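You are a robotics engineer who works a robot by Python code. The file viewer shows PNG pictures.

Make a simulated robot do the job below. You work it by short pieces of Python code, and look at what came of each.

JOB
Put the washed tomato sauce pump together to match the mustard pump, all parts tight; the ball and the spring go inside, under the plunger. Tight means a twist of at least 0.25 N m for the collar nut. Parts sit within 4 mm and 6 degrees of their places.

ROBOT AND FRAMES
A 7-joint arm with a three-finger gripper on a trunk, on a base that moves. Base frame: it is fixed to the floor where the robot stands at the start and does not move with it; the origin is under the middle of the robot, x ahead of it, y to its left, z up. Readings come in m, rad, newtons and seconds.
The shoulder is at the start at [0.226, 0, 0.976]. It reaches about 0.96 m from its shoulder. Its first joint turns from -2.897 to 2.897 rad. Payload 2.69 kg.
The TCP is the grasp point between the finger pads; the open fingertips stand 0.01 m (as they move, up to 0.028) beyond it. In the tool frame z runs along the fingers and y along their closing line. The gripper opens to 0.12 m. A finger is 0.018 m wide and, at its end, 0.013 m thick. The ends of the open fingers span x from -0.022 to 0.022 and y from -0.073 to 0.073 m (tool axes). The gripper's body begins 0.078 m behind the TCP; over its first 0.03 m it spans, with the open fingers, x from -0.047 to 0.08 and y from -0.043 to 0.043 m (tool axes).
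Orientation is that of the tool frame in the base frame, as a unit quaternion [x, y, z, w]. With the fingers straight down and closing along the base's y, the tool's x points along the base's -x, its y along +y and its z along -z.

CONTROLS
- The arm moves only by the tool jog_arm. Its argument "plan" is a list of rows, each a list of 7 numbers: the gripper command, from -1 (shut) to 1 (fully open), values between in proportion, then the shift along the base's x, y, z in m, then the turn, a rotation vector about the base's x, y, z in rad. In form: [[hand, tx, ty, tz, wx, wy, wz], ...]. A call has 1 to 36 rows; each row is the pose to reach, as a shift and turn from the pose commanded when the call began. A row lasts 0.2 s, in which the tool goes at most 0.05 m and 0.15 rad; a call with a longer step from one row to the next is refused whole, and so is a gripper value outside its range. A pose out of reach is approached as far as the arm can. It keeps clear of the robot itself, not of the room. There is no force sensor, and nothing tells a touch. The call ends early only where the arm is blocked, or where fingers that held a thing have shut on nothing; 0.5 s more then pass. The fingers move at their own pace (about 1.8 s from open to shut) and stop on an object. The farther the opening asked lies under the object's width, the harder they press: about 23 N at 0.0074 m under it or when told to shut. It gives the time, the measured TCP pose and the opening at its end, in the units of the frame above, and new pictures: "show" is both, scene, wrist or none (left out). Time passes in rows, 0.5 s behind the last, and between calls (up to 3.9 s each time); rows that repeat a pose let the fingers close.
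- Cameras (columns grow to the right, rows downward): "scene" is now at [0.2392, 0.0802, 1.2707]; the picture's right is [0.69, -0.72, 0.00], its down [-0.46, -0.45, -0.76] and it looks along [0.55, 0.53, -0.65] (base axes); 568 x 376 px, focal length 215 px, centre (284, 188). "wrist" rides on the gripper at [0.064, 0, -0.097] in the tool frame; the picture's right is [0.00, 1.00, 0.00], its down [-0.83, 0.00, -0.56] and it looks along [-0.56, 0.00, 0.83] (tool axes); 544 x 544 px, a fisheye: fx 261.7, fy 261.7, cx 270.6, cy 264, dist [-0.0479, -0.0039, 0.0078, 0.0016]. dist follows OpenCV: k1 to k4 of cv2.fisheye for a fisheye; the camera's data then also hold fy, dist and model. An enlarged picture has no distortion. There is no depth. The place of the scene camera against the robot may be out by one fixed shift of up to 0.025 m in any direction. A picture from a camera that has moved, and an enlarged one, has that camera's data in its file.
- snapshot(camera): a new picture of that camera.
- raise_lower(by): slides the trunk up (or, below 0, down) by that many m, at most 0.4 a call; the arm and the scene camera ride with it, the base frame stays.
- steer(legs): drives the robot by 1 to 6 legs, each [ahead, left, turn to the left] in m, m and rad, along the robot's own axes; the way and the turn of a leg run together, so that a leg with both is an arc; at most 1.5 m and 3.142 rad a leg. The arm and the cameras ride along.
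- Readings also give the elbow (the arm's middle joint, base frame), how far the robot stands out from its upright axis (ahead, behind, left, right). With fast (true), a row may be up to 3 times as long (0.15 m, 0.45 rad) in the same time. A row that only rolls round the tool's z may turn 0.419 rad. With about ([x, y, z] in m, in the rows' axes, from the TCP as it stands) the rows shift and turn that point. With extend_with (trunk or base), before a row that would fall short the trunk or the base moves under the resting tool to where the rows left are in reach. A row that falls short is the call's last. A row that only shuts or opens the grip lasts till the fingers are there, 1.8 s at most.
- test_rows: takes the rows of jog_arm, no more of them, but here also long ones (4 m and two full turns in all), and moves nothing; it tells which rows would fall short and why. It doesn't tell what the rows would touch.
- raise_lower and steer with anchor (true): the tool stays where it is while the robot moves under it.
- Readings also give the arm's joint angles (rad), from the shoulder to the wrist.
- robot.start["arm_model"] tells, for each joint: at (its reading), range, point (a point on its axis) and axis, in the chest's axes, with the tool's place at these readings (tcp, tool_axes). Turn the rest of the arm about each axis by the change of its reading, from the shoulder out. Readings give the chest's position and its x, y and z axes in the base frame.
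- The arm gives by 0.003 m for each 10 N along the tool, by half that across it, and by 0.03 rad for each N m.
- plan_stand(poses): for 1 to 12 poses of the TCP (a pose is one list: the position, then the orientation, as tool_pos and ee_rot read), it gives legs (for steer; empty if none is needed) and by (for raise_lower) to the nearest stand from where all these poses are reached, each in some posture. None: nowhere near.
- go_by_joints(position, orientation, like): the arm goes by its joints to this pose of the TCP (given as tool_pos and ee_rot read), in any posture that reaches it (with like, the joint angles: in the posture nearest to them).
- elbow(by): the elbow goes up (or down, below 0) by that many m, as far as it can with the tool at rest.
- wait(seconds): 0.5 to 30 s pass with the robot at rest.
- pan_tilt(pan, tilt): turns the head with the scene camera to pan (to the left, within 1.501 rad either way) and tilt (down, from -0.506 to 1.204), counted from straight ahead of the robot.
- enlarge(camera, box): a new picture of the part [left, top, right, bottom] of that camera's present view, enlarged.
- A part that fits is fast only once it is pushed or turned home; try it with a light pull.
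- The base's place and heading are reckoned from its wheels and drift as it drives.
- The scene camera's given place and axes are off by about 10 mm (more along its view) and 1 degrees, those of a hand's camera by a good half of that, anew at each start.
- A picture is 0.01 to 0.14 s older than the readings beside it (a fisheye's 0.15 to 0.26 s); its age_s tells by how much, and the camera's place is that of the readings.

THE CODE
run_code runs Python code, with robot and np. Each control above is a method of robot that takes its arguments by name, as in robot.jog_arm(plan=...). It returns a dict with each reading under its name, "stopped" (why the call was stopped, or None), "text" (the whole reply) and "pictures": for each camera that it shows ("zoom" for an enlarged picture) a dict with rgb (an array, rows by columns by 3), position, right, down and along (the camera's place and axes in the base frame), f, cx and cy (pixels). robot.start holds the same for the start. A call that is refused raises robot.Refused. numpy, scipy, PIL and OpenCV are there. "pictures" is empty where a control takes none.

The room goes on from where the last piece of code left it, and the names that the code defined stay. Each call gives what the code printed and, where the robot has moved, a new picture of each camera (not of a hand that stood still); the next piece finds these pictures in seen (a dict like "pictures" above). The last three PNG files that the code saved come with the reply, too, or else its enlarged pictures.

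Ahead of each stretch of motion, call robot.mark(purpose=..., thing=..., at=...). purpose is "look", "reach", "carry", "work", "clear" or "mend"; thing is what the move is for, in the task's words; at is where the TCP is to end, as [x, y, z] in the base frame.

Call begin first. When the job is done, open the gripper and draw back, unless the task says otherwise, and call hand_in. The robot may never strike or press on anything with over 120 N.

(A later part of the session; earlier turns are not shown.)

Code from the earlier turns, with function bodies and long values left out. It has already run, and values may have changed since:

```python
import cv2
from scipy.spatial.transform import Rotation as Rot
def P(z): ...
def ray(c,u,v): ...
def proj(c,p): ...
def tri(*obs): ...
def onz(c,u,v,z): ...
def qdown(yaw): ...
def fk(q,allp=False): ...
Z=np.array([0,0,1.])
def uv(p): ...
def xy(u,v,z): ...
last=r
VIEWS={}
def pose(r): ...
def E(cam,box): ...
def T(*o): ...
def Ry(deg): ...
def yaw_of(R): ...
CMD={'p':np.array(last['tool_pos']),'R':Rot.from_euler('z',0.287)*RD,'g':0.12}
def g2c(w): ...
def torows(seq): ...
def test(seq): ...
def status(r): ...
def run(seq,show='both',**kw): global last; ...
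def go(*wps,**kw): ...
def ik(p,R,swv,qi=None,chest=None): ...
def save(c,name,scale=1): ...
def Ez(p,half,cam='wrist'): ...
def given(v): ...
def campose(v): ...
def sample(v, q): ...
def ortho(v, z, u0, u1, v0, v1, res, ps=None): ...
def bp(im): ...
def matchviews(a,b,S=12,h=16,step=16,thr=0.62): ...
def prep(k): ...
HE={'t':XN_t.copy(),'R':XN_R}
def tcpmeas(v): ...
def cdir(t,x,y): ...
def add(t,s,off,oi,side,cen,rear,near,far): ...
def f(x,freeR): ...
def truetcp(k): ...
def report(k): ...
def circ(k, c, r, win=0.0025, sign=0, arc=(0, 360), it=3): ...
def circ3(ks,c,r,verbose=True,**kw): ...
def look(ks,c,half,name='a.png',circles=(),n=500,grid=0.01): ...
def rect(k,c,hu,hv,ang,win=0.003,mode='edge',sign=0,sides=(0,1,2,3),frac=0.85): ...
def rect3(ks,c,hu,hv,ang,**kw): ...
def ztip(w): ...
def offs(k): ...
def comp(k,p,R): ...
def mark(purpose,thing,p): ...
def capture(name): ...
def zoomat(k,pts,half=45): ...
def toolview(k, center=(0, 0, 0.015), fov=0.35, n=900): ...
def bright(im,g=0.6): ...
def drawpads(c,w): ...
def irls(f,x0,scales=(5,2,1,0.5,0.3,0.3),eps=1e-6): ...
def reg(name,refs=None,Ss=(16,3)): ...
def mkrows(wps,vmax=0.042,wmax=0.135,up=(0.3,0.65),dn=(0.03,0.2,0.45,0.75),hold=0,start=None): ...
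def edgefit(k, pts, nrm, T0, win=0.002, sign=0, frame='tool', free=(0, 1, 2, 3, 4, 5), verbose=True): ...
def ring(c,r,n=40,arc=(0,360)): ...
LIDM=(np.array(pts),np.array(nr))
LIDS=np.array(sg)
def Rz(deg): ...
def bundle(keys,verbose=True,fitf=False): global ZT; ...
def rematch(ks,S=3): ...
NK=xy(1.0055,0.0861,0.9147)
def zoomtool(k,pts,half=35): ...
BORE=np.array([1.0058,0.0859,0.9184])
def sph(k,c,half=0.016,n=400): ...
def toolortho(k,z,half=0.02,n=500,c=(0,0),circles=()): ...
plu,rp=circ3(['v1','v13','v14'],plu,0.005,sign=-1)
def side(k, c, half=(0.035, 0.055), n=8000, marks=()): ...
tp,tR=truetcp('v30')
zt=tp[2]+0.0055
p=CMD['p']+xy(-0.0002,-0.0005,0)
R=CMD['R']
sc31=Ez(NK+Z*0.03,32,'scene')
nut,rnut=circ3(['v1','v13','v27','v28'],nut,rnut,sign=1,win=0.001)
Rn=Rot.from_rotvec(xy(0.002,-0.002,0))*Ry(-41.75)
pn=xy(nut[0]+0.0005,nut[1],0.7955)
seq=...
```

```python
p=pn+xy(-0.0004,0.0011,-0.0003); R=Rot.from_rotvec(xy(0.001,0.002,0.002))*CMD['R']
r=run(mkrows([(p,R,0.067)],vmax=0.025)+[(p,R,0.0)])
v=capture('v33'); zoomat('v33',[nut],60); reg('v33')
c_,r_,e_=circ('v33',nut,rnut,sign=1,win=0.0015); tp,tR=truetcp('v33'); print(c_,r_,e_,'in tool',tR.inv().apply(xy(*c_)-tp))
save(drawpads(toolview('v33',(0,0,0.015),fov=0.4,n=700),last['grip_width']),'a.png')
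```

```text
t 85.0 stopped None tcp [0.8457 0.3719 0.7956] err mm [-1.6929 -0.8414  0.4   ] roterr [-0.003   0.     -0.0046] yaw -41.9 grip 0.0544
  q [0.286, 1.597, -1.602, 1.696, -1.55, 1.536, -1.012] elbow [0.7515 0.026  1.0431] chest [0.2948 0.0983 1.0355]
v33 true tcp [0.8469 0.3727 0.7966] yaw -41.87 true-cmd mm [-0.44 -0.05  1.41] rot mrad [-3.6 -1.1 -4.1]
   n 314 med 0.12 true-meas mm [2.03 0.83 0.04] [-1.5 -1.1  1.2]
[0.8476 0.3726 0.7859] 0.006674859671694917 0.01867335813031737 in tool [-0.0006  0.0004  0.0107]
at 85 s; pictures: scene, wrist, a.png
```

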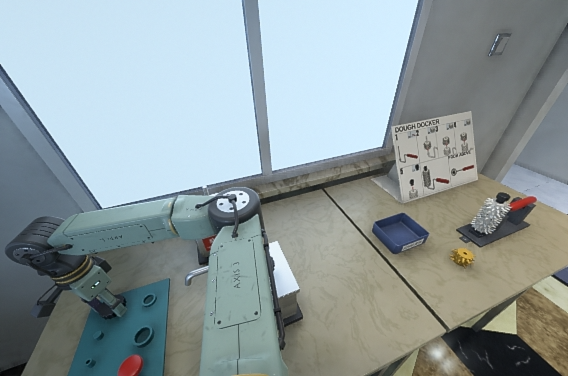

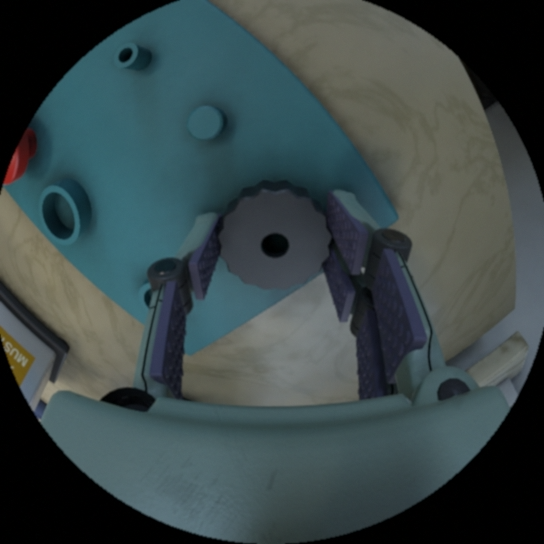

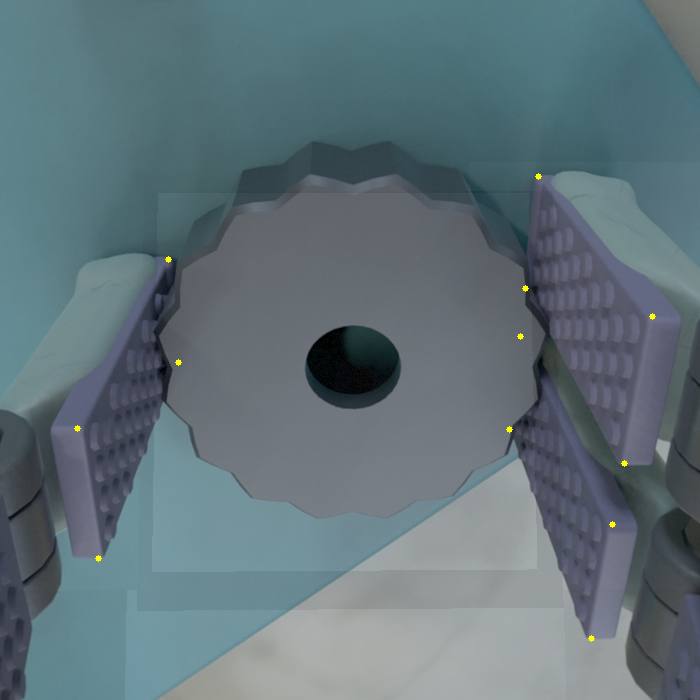

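```python
NT=np.array([-0.0006,0.0004,0.0107]); ROD=np.array([1.0060,0.0875,0.9675])
def Rc(y): return Rot.from_rotvec(xy(0.002,-0.0025,0))*Ry(y)
p0=CMD['p']; Rt=Rc(18); pt=xy(ROD[0]+0.0006,ROD[1],0.9735)-Rt.apply(NT)
mark('carry','collar nut',xy(1.006,0.086,0.94))
seq=mkrows([(p0+Z*0.03,None,None),(xy(0.86,0.35,0.885),Rc(-35),None),(xy(0.93,0.225,0.99),Rc(-8),None),(xy(0.99,0.115,1.022),Rc(15),None),(pt+Z*0.024,Rt,None),(pt,Rt,None)],vmax=0.035,up=(0.15,0.4,0.7),dn=(0.02,0.12,0.3,0.5,0.8))
print(len(seq),test(seq)); r=run(seq)
v=capture('v34'); zoomtool('v34',[(0,0,0.012)],60); zoomtool('v34',[(0,0,0.012)],14); reg('v34')
tp,tR=truetcp('v34'); c=uv(tp+tR.apply(NT)); print('nut by model',c,circ('v34',c,rnut,sign=0,win=0.001))
save(np.hstack([bright(toolortho('v34',z_,half=0.012,c=NT[:2],circles=cs)) for z_,cs in ((0.0107,[0.00665]),(tp[2]-0.9675,[0.005,0.006]))]),'a.png')
save(Ez(NK+Z*0.03,32,'scene'),'b.png')
```

```text
19 every row is in reach
t 89.1 stopped None tcp [1.0056 0.086  0.9842] err mm [-0.5092 -0.9537  0.0023] roterr [-0.002  -0.0015 -0.0023] yaw 17.9 grip 0.0544
  q [0.618, 1.826, -1.419, 1.185, -1.389, 1.801, -2.857] elbow [ 0.6977 -0.0809  1.1276] chest [0.2952 0.0986 1.0332]
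v34 true tcp [1.0052 0.086  0.985 ] yaw 17.80 true-cmd mm [-0.89 -0.89  0.8 ] rot mrad [-2.1 -2.9 -3.6]
   n 865 med 0.11 true-meas mm [-0.12  0.13  0.69] [-0.2 -2.4  1. ]
nut by model [1.0057 0.0866 0.9743] (array([1.0058, 0.0866, 0.9743]), np.float64(0.006695443573234281), 0.04055071109247514)
at 89 s; pictures: scene, wrist, a.png, b.png
```

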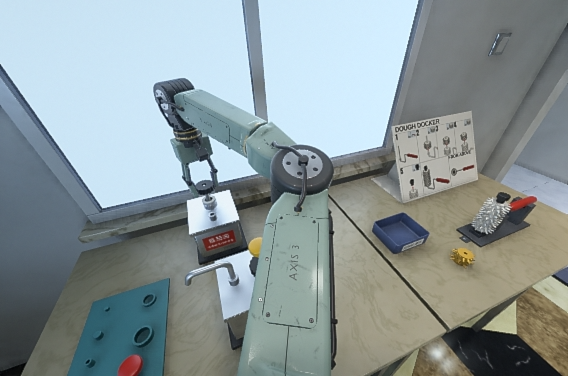

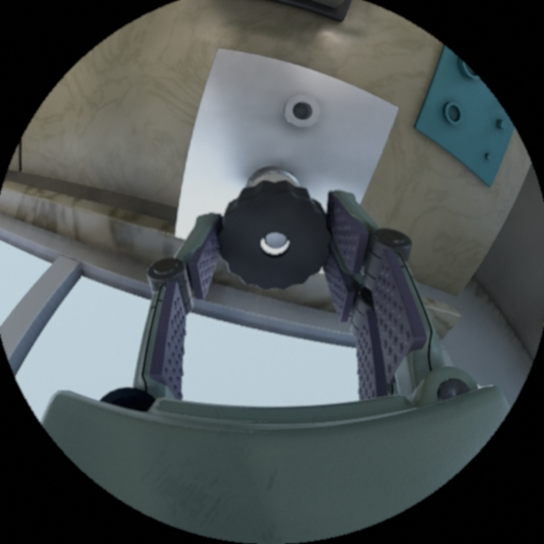

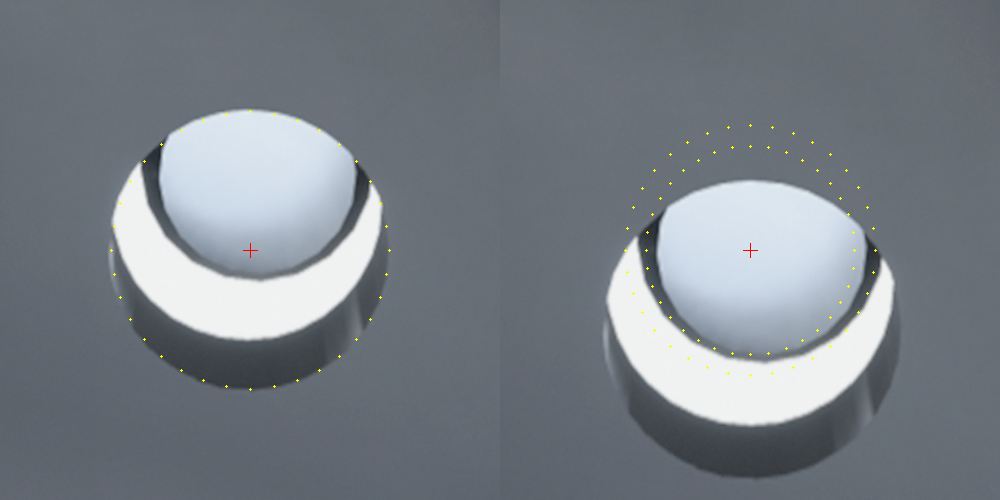

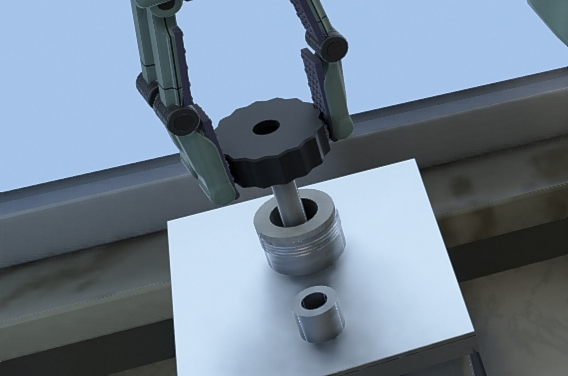

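```python
p=CMD['p'].copy(); R=CMD['R']; p2=p+xy(-0.0002,-0.0004,0); p2[2]=0.9395
r=go((p+xy(-0.0001,0.0004,-0.002),R,None),(p+xy(-0.0001,0.0004,-0.010),R,None),(p2+Z*0.015,R,None),(p2,R,None),vmax=0.009,up=(0.25,0.4,0.6),dn=(0.1,0.4,0.6))
def nutstate(k,show=True):
    v=capture(k); zoomtool(k,[(0,0,0.012)],60); zoomtool(k,[(0,0,-0.03)],30); reg(k)
    tp,tR=truetcp(k)
    if show:
        save(bright(toolview(k,(0,0,0.0),fov=0.45,n=600)['rgb']),'a.png'); VIEWS[k]['sc']=Ez(NK+Z*0.02,32,'scene'); save(VIEWS[k]['sc'],'b.png')
    return tp,tR
tp,tR=nutstate('v35'); c=uv(tp+tR.apply(NT)); print('nut by model',c)
save(np.hstack([bright(toolortho(k,0.0107,half=0.032,c=NT[:2],circles=[0.00665,0.0272])) for k in ('v34','v35')]),'c.png')
```

```text
t 91.2 stopped None tcp [1.0053 0.0866 0.9424] err mm [-0.6391  0.0717  2.9   ] roterr [-0.0059 -0.0075 -0.0048] yaw 17.7 grip 0.0544
  q [0.646, 1.77, -1.449, 1.258, -1.424, 1.74, -2.827] elbow [ 0.6962 -0.0911  1.1087] chest [0.2947 0.0985 1.0334]
v35 true tcp [1.0042 0.0863 0.9434] yaw 17.75 true-cmd mm [-1.76 -0.18  3.87] rot mrad [-4.1 -7.5 -4.5]
   n 600 med 0.10 true-meas mm [-0.34  0.73  0.05] [ 2.2 -0.7  1.5]
nut by model [1.0047 0.0869 0.9327]
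at 91 s; pictures: scene, wrist, a.png, b.png, c.png
```

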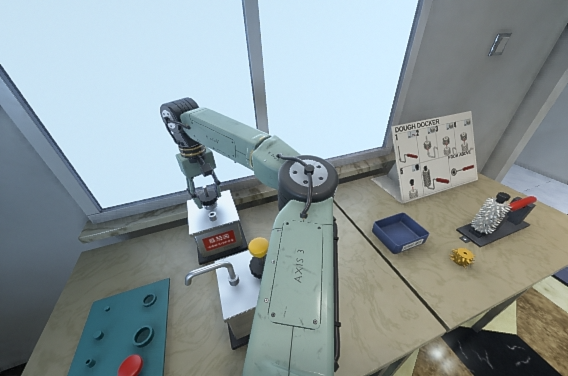

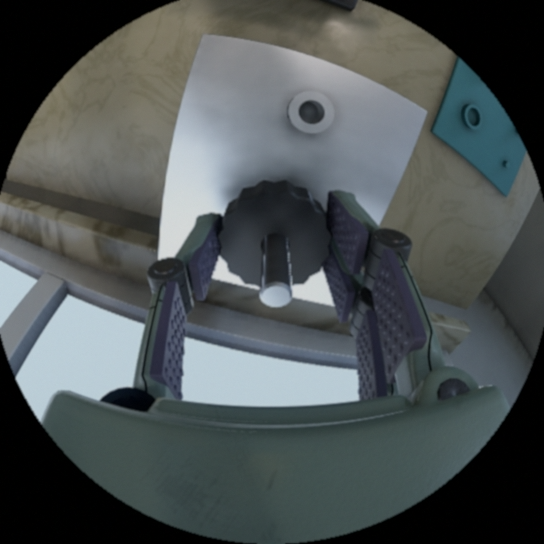

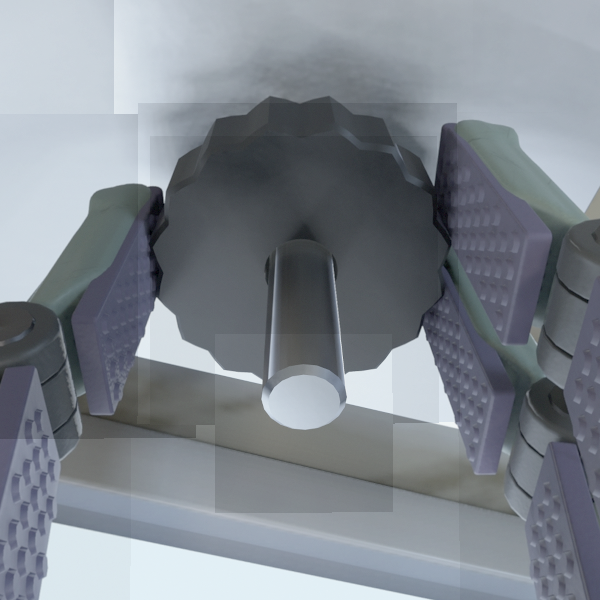

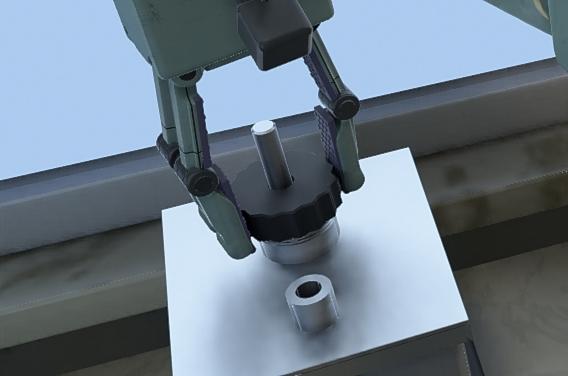

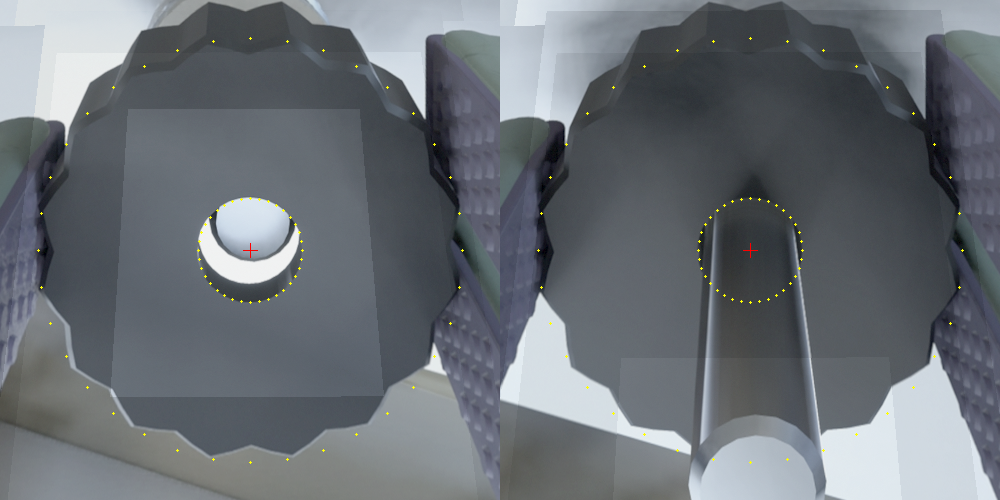

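```python
def lidnow(k):
    m=np.ones(len(LIDS),bool); m[120:150]=False
    lpw,lRw,e=edgefit(k,LIDM[0][m],LIDM[1][m],(xy(0.9857,0.0858,0.8934),Rz(181.5)),sign=LIDS[m],win=0.004,frame='world',free=(0,1,5))
    print('   lid',uv(lpw),'yaw %.2f'%np.degrees((lRw*Rz(180).inv()).as_rotvec()[2]),'neck',uv(lpw+lRw.apply([-0.02,0,0]))[:2],'e %.2f'%e); return lpw,lRw
lidnow('v34'); lidnow('v35')
AXC=np.array([1.0061,0.0868])
def nutpose(y,ztop):
    R=Rot.from_rotvec(xy(0.002,-0.0005,0))*Ry(y); return xy(AXC[0],AXC[1],ztop)-R.apply(NT),R
def screwrows(y0,y1,z0,z1,g=0.0,step=8.2,up=(0.4,0.8),dn=(0.08,0.4,0.8)):
    n=1
    while True:
        sp=np.array([min(up[k] if k<len(up) else 1,dn[n-1-k] if n-1-k<len(dn) else 1) for k in range(n)])
        if sp.sum()*step>=abs(y1-y0): break
        n+=1
    return [(*nutpose(y0+(y1-y0)*s,z0+(z1-z0)*s),g) for s in np.cumsum(sp)/sp.sum()]
mark('work','collar nut',xy(1.006,0.086,0.933))
r=run(screwrows(18,-102,0.9288,0.9285))
tp,tR=nutstate('v36'); print('nut by model',uv(tp+tR.apply(NT))); lidnow('v36')
save(np.hstack([bright(toolortho(k,0.0107,half=0.032,c=NT[:2],circles=[0.00665,0.0272])) for k in ('v35','v36')]),'c.png')
```

```text
lid [0.9858 0.0852 0.8934] yaw 1.42 neck [1.0058 0.0857] e 0.06
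   lid [0.9859 0.0853 0.8934] yaw 1.54 neck [1.0059 0.0859] e 0.08
t 95.0 stopped None tcp [1.0044 0.0871 0.9375] err mm [-1.4372 -0.3776 -1.7012] roterr [0.0014 0.0025 0.0014] yaw -101.9 grip 0.0544
  q [0.646, 1.834, -1.55, 1.246, -1.321, 1.672, -0.759] elbow [ 0.6915 -0.089   1.1275] chest [0.2951 0.0986 1.0332]
v36 true tcp [1.005  0.0873 0.9389] yaw -100.17 true-cmd mm [-0.82 -0.13 -0.29] rot mrad [ 1.6  2.6 32. ]
   n 988 med 0.08 true-meas mm [0.87 0.95 0.54] [-0.2  0.5 30.5]
nut by model [1.0053 0.0867 0.9282]
   lid [0.9854 0.0864 0.8934] yaw 1.07 neck [1.0054 0.0868] e 0.17
at 95 s; pictures: scene, wrist, a.png, b.png, c.png
```

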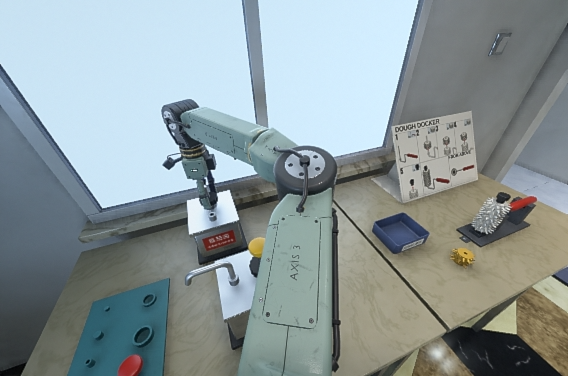

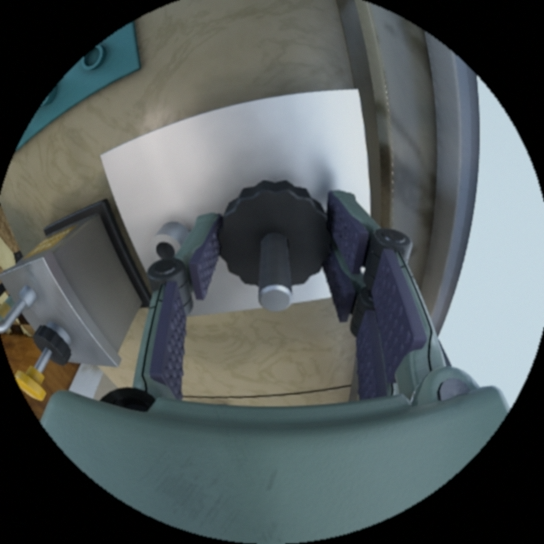

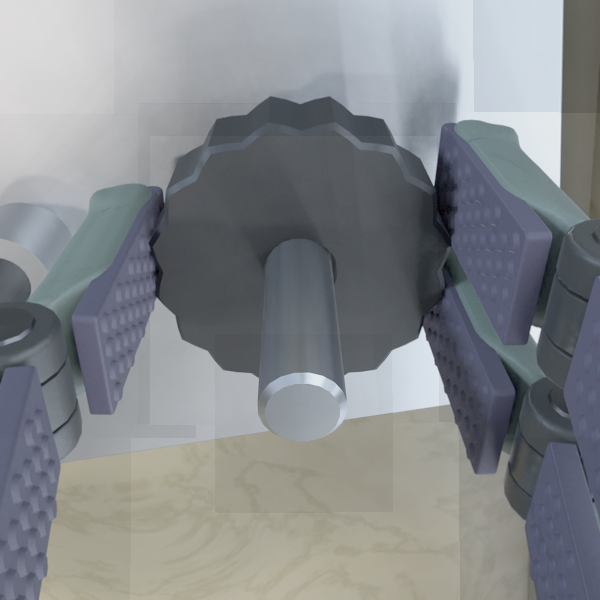

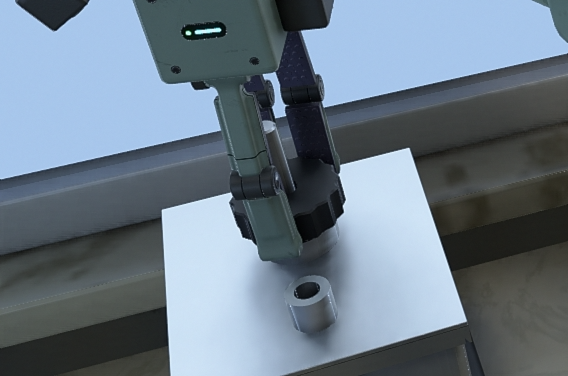

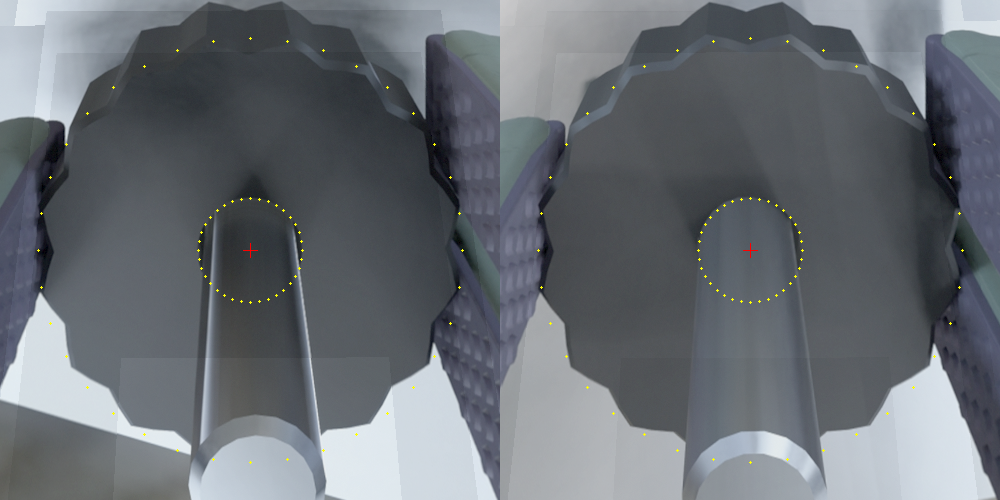

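```python
r=run(screwrows(-102,-182,0.9285,0.9232,dn=(0.02,0.12,0.4,0.8)))
tp,tR=nutstate('v37'); print('nut by model',uv(tp+tR.apply(NT))); lidnow('v37')
save(np.hstack([bright(toolortho(k,0.0107,half=0.032,c=NT[:2],circles=[0.00665,0.0272])) for k in ('v36','v37')]),'c.png')
```

```text
t 98.1 stopped None tcp [1.0059 0.0871 0.9375] err mm [-0.8321 -0.0224  3.599 ] roterr [ 0.0032 -0.0044 -0.0045] yaw 177.7 grip 0.0544
  q [0.644, 1.901, -1.648, 1.246, -1.232, 1.602, 0.621] elbow [ 0.6861 -0.083   1.1501] chest [0.2942 0.0973 1.0343]
v37 true tcp [1.0061 0.0865 0.9384] yaw 178.01 true-cmd mm [-0.59 -0.64  4.47] rot mrad [ 1.3 -4.2  0.2]
   n 1207 med 0.10 true-meas mm [ 1.04 -0.37  0.43] [-0.6  0.4  4.2]
nut by model [1.0056 0.0862 0.9277]
   lid [0.9859 0.0859 0.8934] yaw 1.06 neck [1.0059 0.0862] e 0.10
at 98 s; pictures: scene, wrist, a.png, b.png, c.png
```

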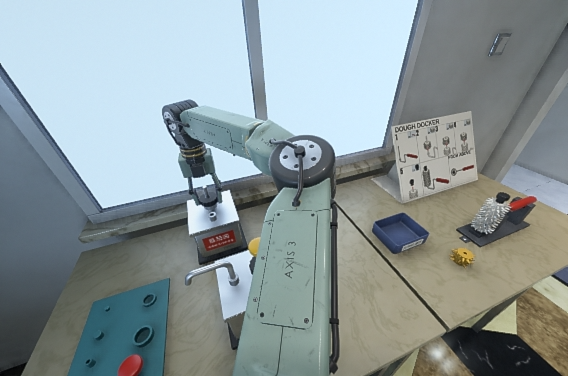

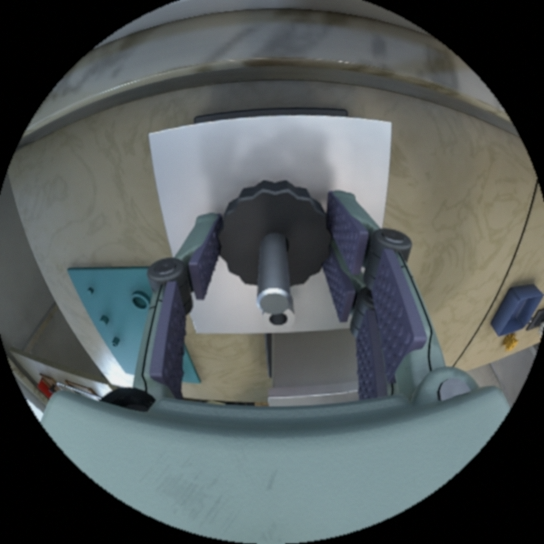

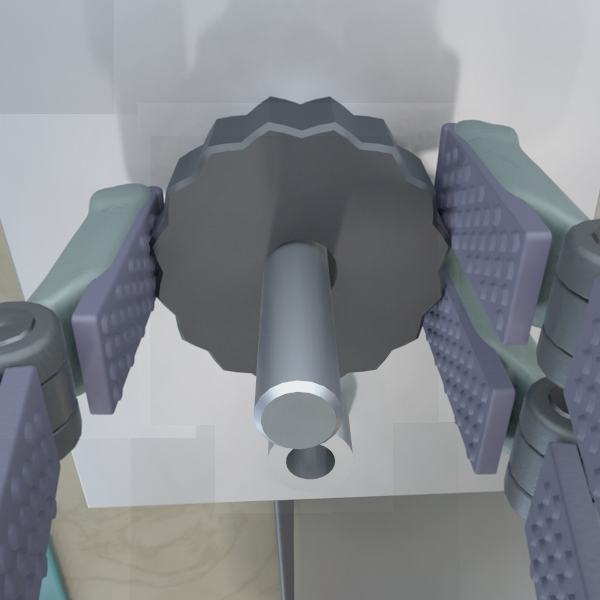

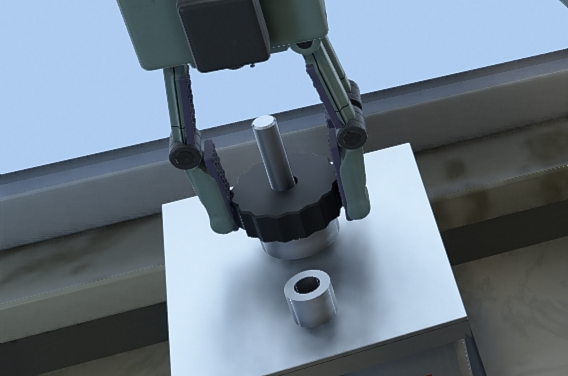

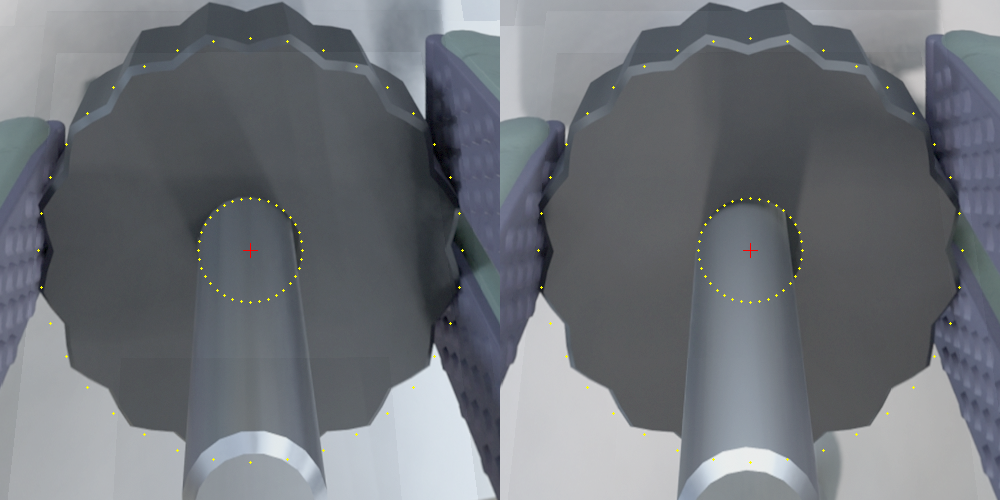

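```python
seq=screwrows(-182,-312,0.9245,0.9248,dn=(0.02,0.12,0.4,0.8)); print(len(seq),test(seq))
r=run(seq)
tp,tR=nutstate('v38'); print('nut by model',uv(tp+tR.apply(NT))); lidnow('v38')
save(np.hstack([bright(toolortho(k,0.0107,half=0.032,c=NT[:2],circles=[0.00665,0.0272])) for k in ('v37','v38')]),'c.png')
```

```text
20 every row is in reach
t 102.2 stopped None tcp [1.0048 0.086  0.9369] err mm [-1.1968 -0.0606  1.4015] roterr [-0.0034 -0.002  -0.0034] yaw 47.8 grip 0.0544
  q [0.632, 2.002, -1.794, 1.257, -1.094, 1.506, 2.854] elbow [ 0.6792 -0.0764  1.1781] chest [0.295  0.0975 1.0338]
v38 true tcp [1.0048 0.085  0.9376] yaw 48.10 true-cmd mm [-1.19 -1.03  2.09] rot mrad [-0.4 -4.1  1.7]
   n 191 med 0.08 true-meas mm [ 0.65 -0.46 -0.21] [ 1.9 -2.7  5.3]
nut by model [1.0049 0.0858 0.9269]
   lid [0.9854 0.0854 0.8934] yaw 1.06 neck [1.0054 0.0858] e 0.15
at 102 s; pictures: scene, wrist, a.png, b.png, c.png
```

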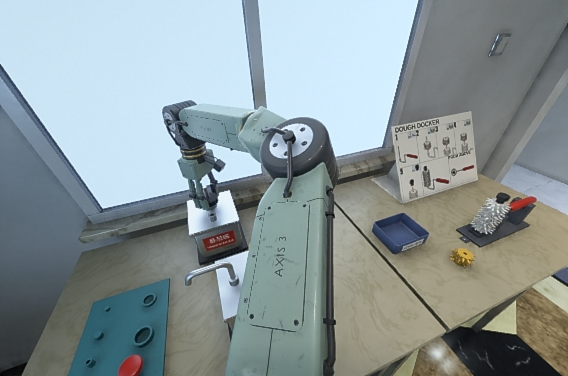

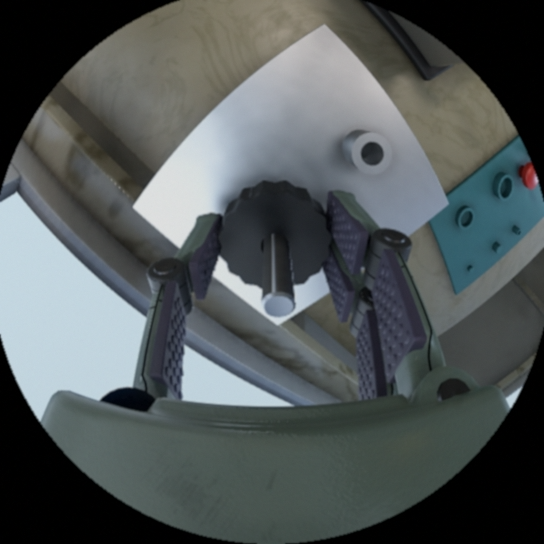

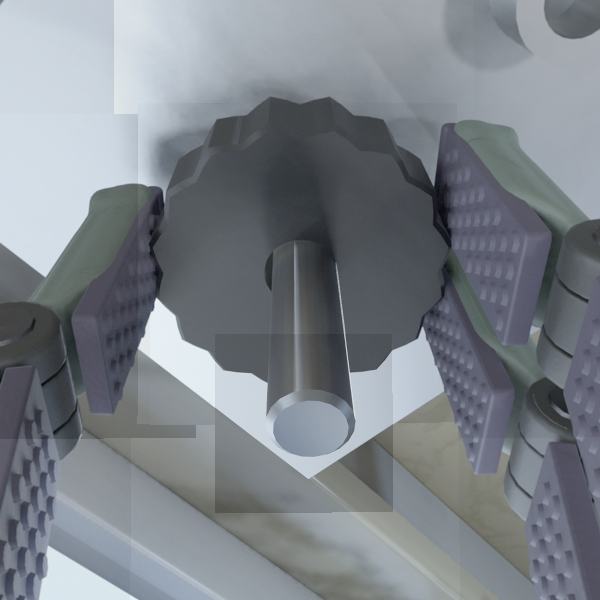

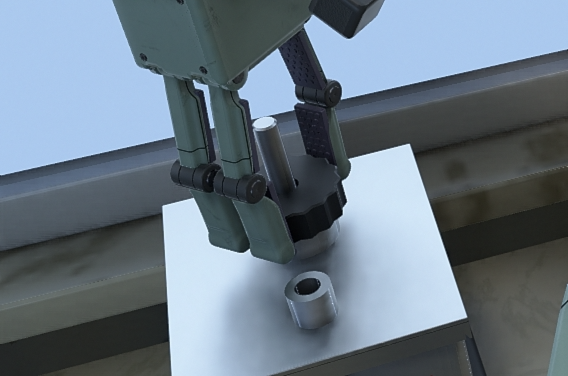

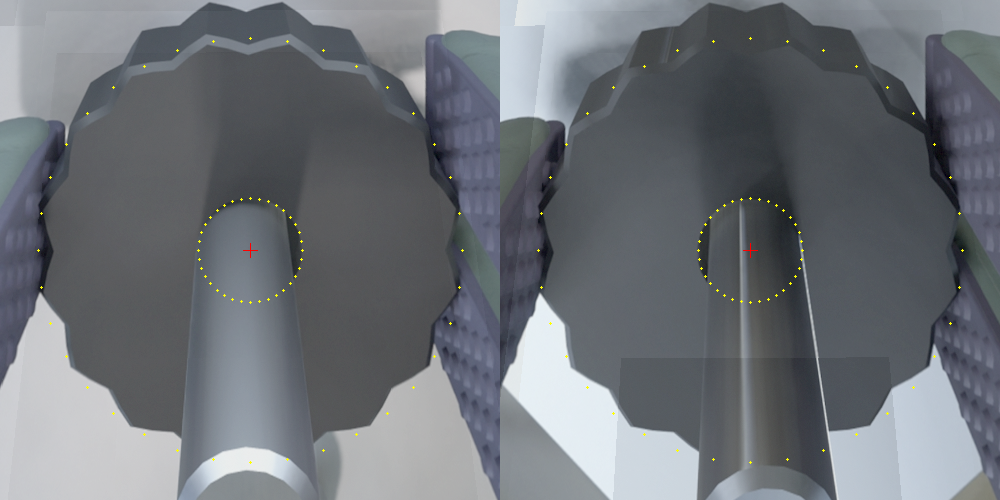

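```python
def torows(seq):
    rows=[];prev=np.zeros(3)
    for p,R,g in seq:
        rv=(R*CMD['R'].inv()).as_rotvec(); n=np.linalg.norm(rv)
        if n>1e-6:
            alt=rv*(1-2*np.pi/n)
            if np.linalg.norm(alt-prev)<np.linalg.norm(rv-prev): rv=alt
        prev=rv; rows.append([g2c(g),*map(float,p-CMD['p']),*map(float,rv)])
    return rows
def rollrows(p,y0,y1,g,step=22.5,up=(0.35,0.7),dn=(0.1,0.4,0.75)):
    n=1
    while True:
        sp=np.array([min(up[k] if k<len(up) else 1,dn[n-1-k] if n-1-k<len(dn) else 1) for k in range(n)])
        if sp.sum()*step>=abs(y1-y0): break
        n+=1
    return [(p,nutpose(y0+(y1-y0)*s,0)[1],g) for s in np.cumsum(sp)/sp.sum()]
AXC=np.array([1.0064,0.0868]); NT=np.array([0,0.0,0.0107])
p,R=nutpose(-312,0.9266)
seq=[(p,R,0.0),(p,R,0.0635)]+rollrows(p,-312,3,0.0635); seq.append((p,seq[-1][1],0.0))
print(len(seq),test(seq)); r=run(seq)
tp,tR=nutstate('v39'); print('nut by model',uv(tp+tR.apply(NT))); lidnow('v39')
save(np.hstack([bright(toolortho(k,0.0107,half=0.032,c=(-0.0006,0.0004),circles=[0.00665,0.0272])) for k in ('v38','v39')]),'c.png')
```

```text
20 every row is in reach
t 107.6 stopped None tcp [1.0062 0.0868 0.9351] err mm [-0.1955  0.0472 -2.2   ] roterr [0.0002 0.0022 0.0016] yaw 3.1 grip 0.0544
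  q [0.639, 1.752, -1.445, 1.246, -1.433, 1.745, -2.576] elbow [ 0.6963 -0.0909  1.1039] chest [0.2952 0.0975 1.0337]
v39 true tcp [1.0057 0.0859 0.9372] yaw 3.01 true-cmd mm [-0.65 -0.85 -0.12] rot mrad [-0.1  1.1  0.2]
   n 785 med 0.10 true-meas mm [ 0.3  -0.56  0.62] [-1.2 -1.  -0.3]
nut by model [1.0057 0.086  0.9265]
   lid [0.9852 0.086  0.8934] yaw 1.25 neck [1.0051 0.0864] e 0.09
at 108 s; pictures: scene, wrist, a.png, b.png, c.png
```

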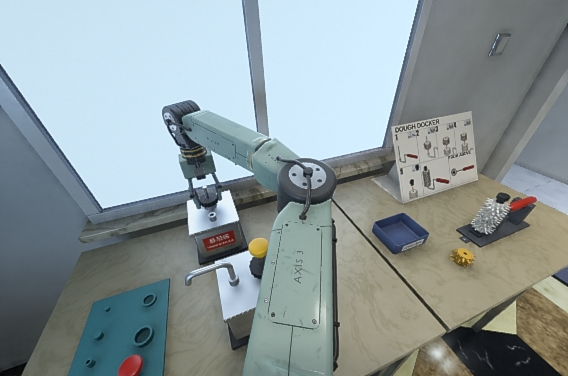

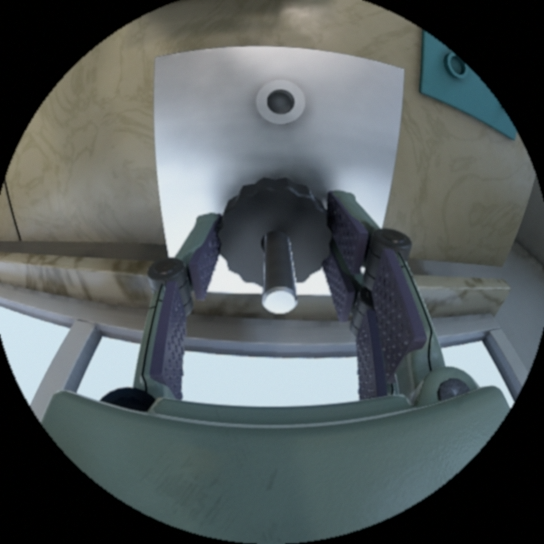

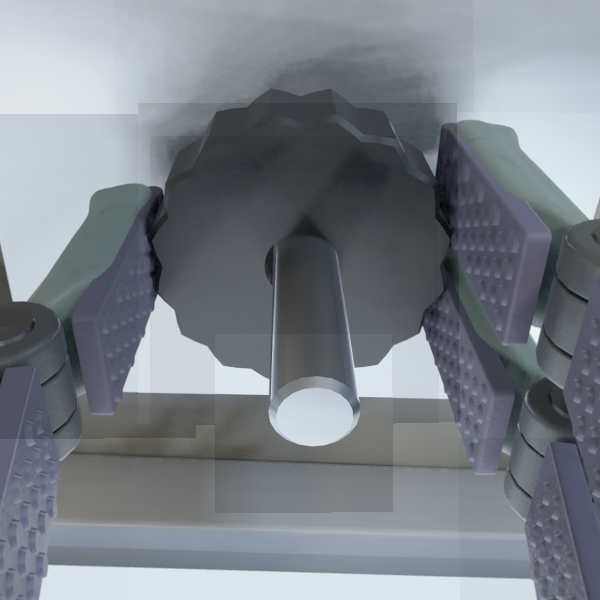

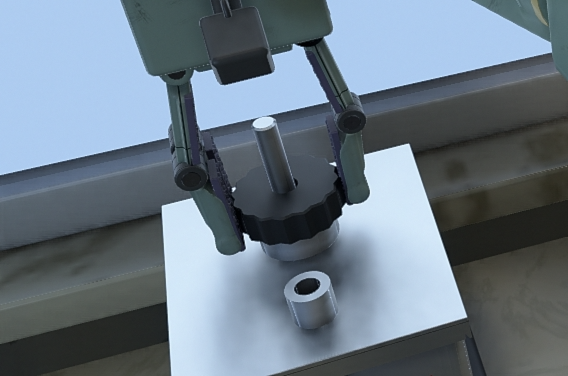

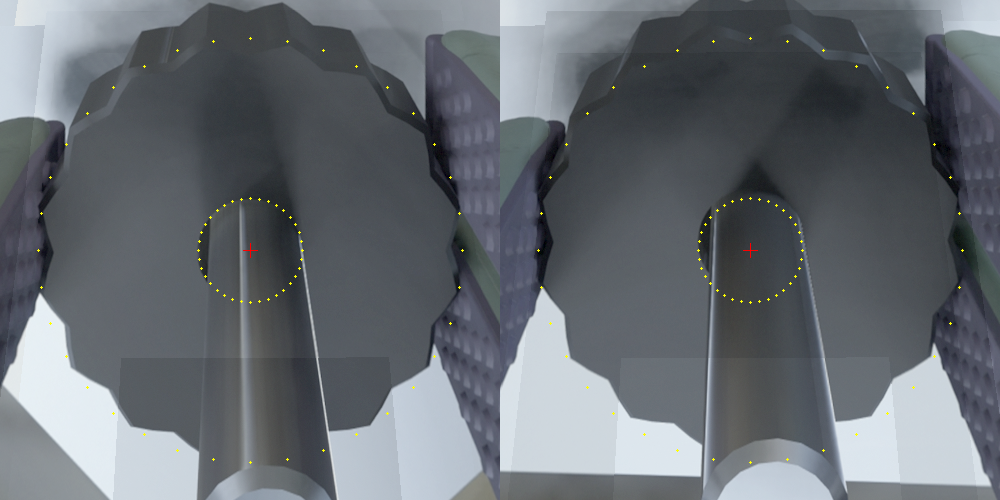

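```python
NT=np.array([0.0005,0.0004,0.0103]); AXC=np.array([1.0062,0.0869])
seq=screwrows(3,-312,0.9263,0.9238,step=14,up=(0.3,0.65),dn=(0.01,0.08,0.3,0.65)); print(len(seq))
r=run(seq,fast=True)
tp,tR=nutstate('v40'); print('nut by model',uv(tp+tR.apply(NT))); lidnow('v40')
save(np.hstack([bright(toolortho(k,0.0103,half=0.032,c=NT[:2],circles=[0.00665,0.0272])) for k in ('v39','v40')]),'c.png')
```

```text
27
t 113.1 stopped None tcp [1.0059 0.0878 0.9346] err mm [-0.9643  0.784   0.4995] roterr [-0.0015 -0.0014 -0.0061] yaw 47.6 grip 0.0544
  q [0.627, 1.991, -1.791, 1.248, -1.101, 1.51, 2.855] elbow [ 0.685  -0.0772  1.174 ] chest [0.295  0.0976 1.0335]
v40 true tcp [1.0062 0.0864 0.9354] yaw 48.76 true-cmd mm [-0.6  -0.54  1.27] rot mrad [ 1.2 -2.  13.3]
   n 195 med 0.09 true-meas mm [ 0.11 -0.61  0.3 ] [ 1.6 -1.4 20.1]
nut by model [1.0056 0.0864 0.9251]
   lid [0.9857 0.0857 0.8934] yaw 1.17 neck [1.0057 0.0861] e 0.15
at 113 s; pictures: scene, wrist, a.png, b.png, c.png
```

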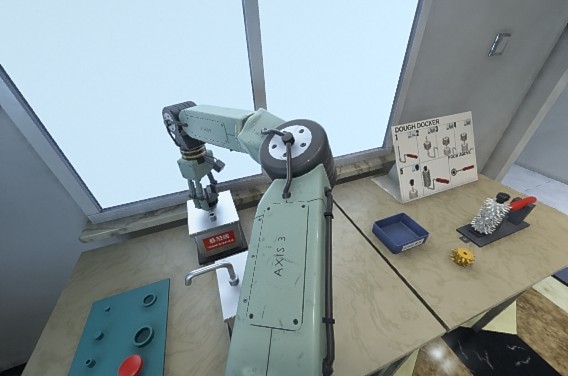

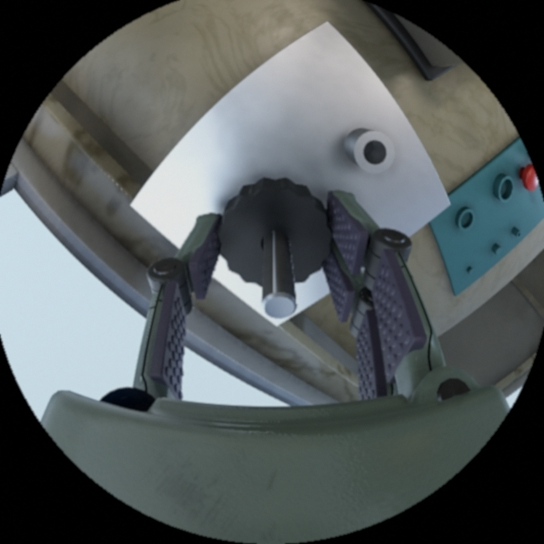

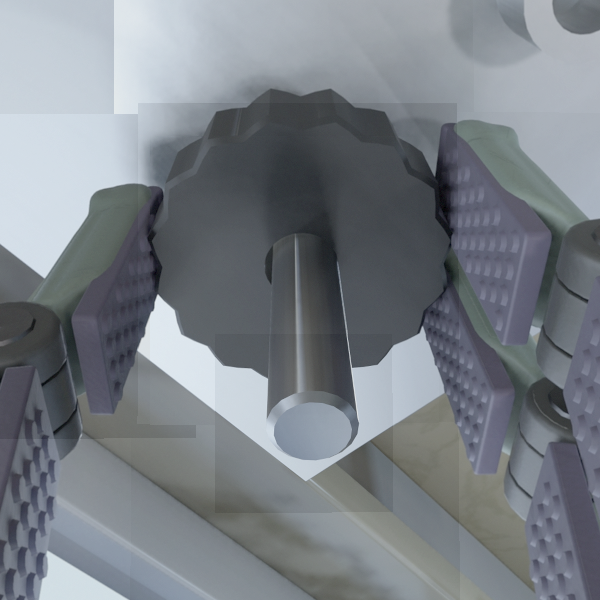

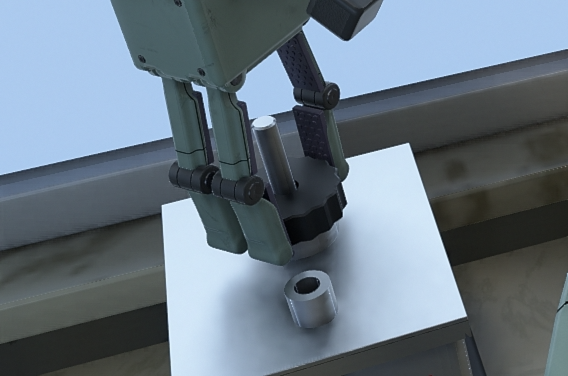

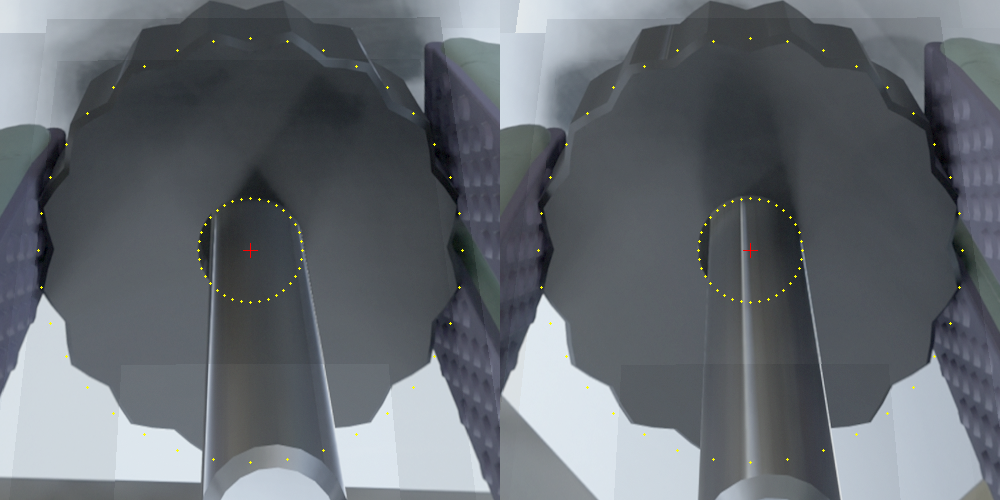

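```python
def rewind(ztop,y0,y1):
    global NT,AXC
    AXC=np.array([1.0062,0.0869]); NT=np.array([0,0.0,0.0105])
    p,R=nutpose(y0,ztop)
    seq=[(p,R,0.0),(p,R,0.0635)]+rollrows(p,y0,y1,0.0635); seq.append((p,seq[-1][1],0.0))
    r=run(seq); NT=np.array([0.0002,0.0004,0.0105]); return r
r=rewind(0.9251,-312,3)
tp,tR=nutstate('v41',False); print('nut by model',uv(tp+tR.apply(NT)))
assert abs(last['grip_width']-0.0544)<0.0015 and not last['stopped']
r=run(screwrows(3,-312,0.9246,0.9225,step=14,up=(0.3,0.65),dn=(0.01,0.08,0.2,0.35,0.55,0.8)),fast=True)
tp,tR=nutstate('v42'); print('nut by model',uv(tp+tR.apply(NT))); lidnow('v42')
save(np.hstack([bright(toolortho(k,0.0105,half=0.032,c=NT[:2],circles=[0.00665,0.0272])) for k in ('v41','v42')]),'c.png')
```

```text
t 118.5 stopped None tcp [1.0057 0.0867 0.934 ] err mm [-0.4664 -0.2216 -1.6   ] roterr [ 0.0025  0.004  -0.0007] yaw 3.0 grip 0.0545
  q [0.642, 1.749, -1.445, 1.251, -1.435, 1.744, -2.573] elbow [ 0.6963 -0.0914  1.1054] chest [0.2952 0.0975 1.0334]
v41 true tcp [1.0052 0.086  0.9351] yaw 2.94 true-cmd mm [-0.97 -0.92 -0.48] rot mrad [ 1.2  1.8 -1. ]
   n 813 med 0.09 true-meas mm [0.01 0.1  0.4 ] [-0.6 -1.7  0.5]
nut by model [1.005  0.0864 0.9246]
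t 124.2 stopped None tcp [1.0053 0.086  0.9319] err mm [-1.2954 -0.7122 -1.1   ] roterr [ 0.0024 -0.0004  0.0011] yaw 48.1 grip 0.0545
  q [0.634, 1.986, -1.782, 1.255, -1.107, 1.51, 2.854] elbow [ 0.6818 -0.0762  1.1732] chest [0.2954 0.0975 1.0333]
v42 true tcp [1.0064 0.0859 0.9332] yaw 48.72 true-cmd mm [-0.26 -0.88  0.17] rot mrad [ 3.4 -1.1 12.6]
   n 164 med 0.08 true-meas mm [1.52 0.33 0.35] [ 1.2 -1.6 12.2]
nut by model [1.0059 0.0861 0.9227]
   lid [0.9864 0.0855 0.8934] yaw 1.08 neck [1.0064 0.0859] e 0.12
at 124 s; pictures: scene, wrist, a.png, b.png, c.png
```

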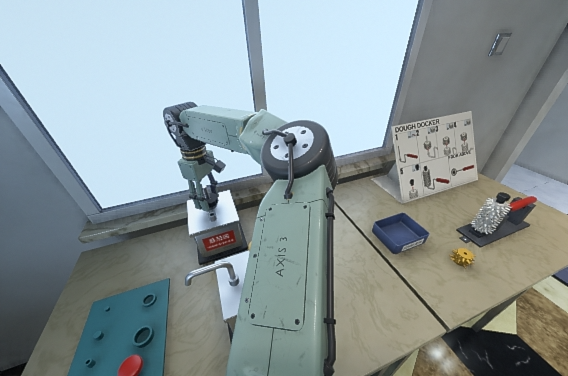

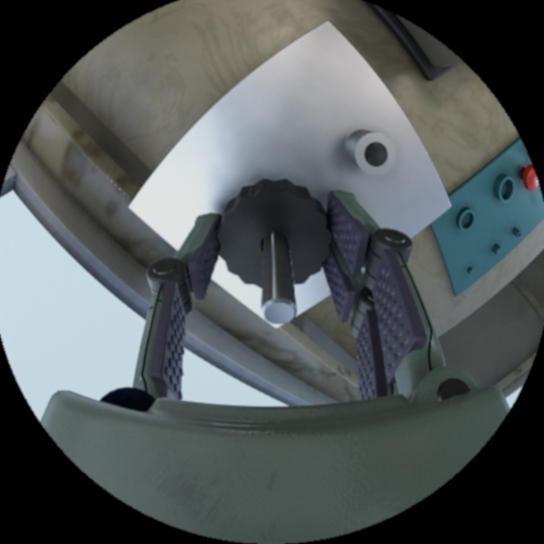

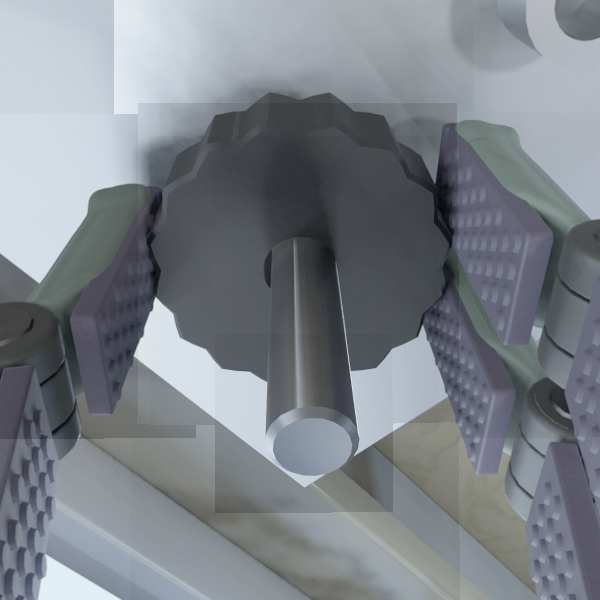

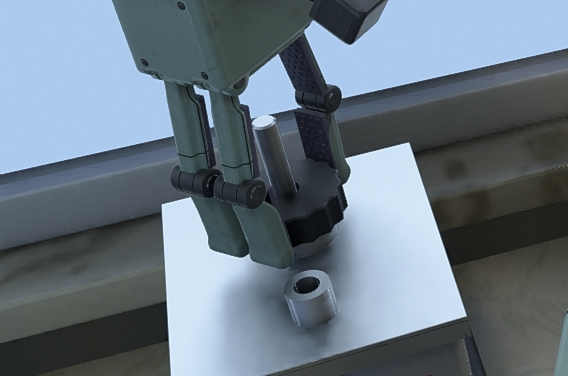

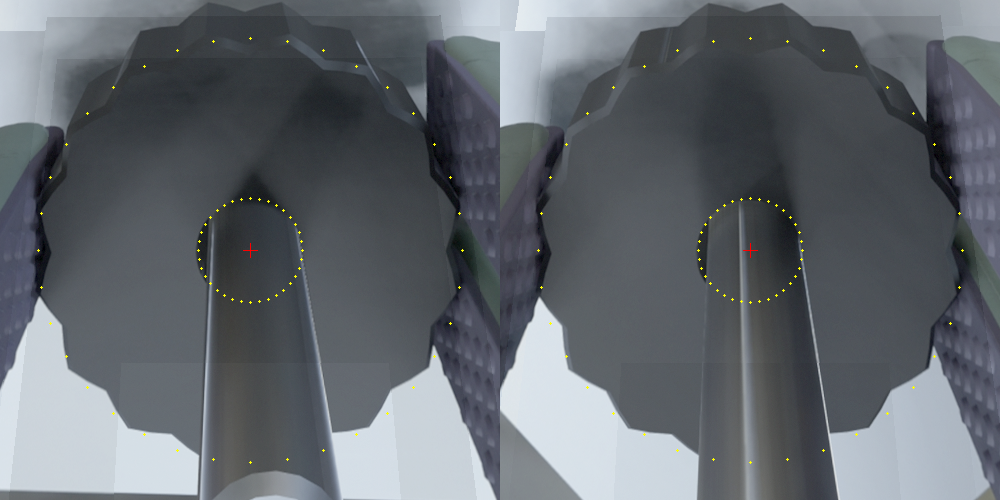

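```python
r=rewind(0.9235,-312,3)
tp,tR=nutstate('v43',False); print('nut by model',uv(tp+tR.apply(NT)))
assert abs(last['grip_width']-0.0544)<0.0015 and not last['stopped']
def lobes(k,z=0.0105):
    # outline of the nut's far side in the tool frame -> centre and lobe phase
    an=np.radians(np.arange(112,249,0.5)); rr=np.linspace(0.023,0.030,141); c=NT[:2].copy()
    X=np.stack([c[0]+np.cos(an)[:,None]*rr,c[1]+np.sin(an)[:,None]*rr,np.full((len(an),len(rr)),z)],2)
    im=sample(VIEWS[k],(X-HE['t'])@HE['R'].as_matrix()).astype('f4').sum(2); g=np.gradient(cv2.GaussianBlur(im,(0,0),1.5),axis=1); re=rr[g.argmax(1)]
    A=np.stack([np.ones_like(an),np.cos(an),np.sin(an),np.cos(16*an),np.sin(16*an)],1); x,_=irls(lambda x:(A@x-re)*1000,[0.026,0,0,0,0],scales=(1,0.3))
    return round(float(np.degrees(np.arctan2(-x[4],-x[3]))/16),2),(x[:3]*1000).round(2)
for k in ('v34','v35','v36','v37','v38','v39','v40','v41','v42','v43'): print(k,lobes(k))
YAW=3
r=run(screwrows(3,-57,0.9232,0.9226,step=7,dn=(0.01,0.05,0.2,0.5))); YAW=-57
tp,tR=nutstate('v44'); print('nut by model',uv(tp+tR.apply(NT)),lobes('v44')); lidnow('v44')
```

```text
t 129.6 stopped None tcp [1.0053 0.0859 0.9329] err mm [-0.9234 -1.0223 -1.1   ] roterr [-0.004   0.0007  0.0036] yaw 3.2 grip 0.0545
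  q [0.641, 1.749, -1.447, 1.255, -1.44, 1.744, -2.573] elbow [ 0.6975 -0.0921  1.1021] chest [0.2952 0.0974 1.0333]
v43 true tcp [1.0049 0.0862 0.9338] yaw 3.12 true-cmd mm [-1.32 -0.64 -0.18] rot mrad [-4.4  0.1  2.2]
   n 770 med 0.11 true-meas mm [0.6  0.72 0.12] [-0.7 -0.5 -0.1]
nut by model [1.0047 0.0866 0.9233]
v34 (-0.62, array([26.21, -0.27,  0.11]))
v35 (-0.23, array([26.71,  0.14, -0.08]))
v36 (-0.08, array([26.67, -0.08, -0.03]))
v37 (-0.06, array([26.65, -0.13, -0.03]))
v38 (-0.24, array([26.48, -0.44, -0.02]))
v39 (-0.29, array([27.07,  1.42,  0.02]))
v40 (-0.11, array([27.06,  1.43,  0.04]))
v41 (0.19, array([26.82,  0.35, -0.24]))
v42 (0.19, array([26.9 ,  0.43, -0.21]))
v43 (0.52, array([26.68, -0.08, -0.2 ]))
t 132.3 stopped None tcp [1.0056 0.0861 0.9326] err mm [-0.3216 -0.4388 -0.4991] roterr [-0.0008  0.0021  0.0014] yaw -56.9 grip 0.0545
  q [0.642, 1.778, -1.487, 1.251, -1.398, 1.716, -1.532] elbow [ 0.6971 -0.0876  1.1132] chest [0.2952 0.0976 1.0333]
v44 true tcp [1.0052 0.0868 0.9334] yaw -56.68 true-cmd mm [-0.77  0.31  0.35] rot mrad [-3.   3.   5.5]
   n 871 med 0.08 true-meas mm [-0.27  0.25  0.38] [-2.   1.4  4.7]
nut by model [1.0054 0.0872 0.9229] (0.36, array([26.67, -0.08, -0.19]))
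   lid [0.9859 0.0862 0.8934] yaw 1.18 neck [1.0059 0.0867] e 0.10
at 132 s; pictures: scene, wrist, a.png, b.png
```

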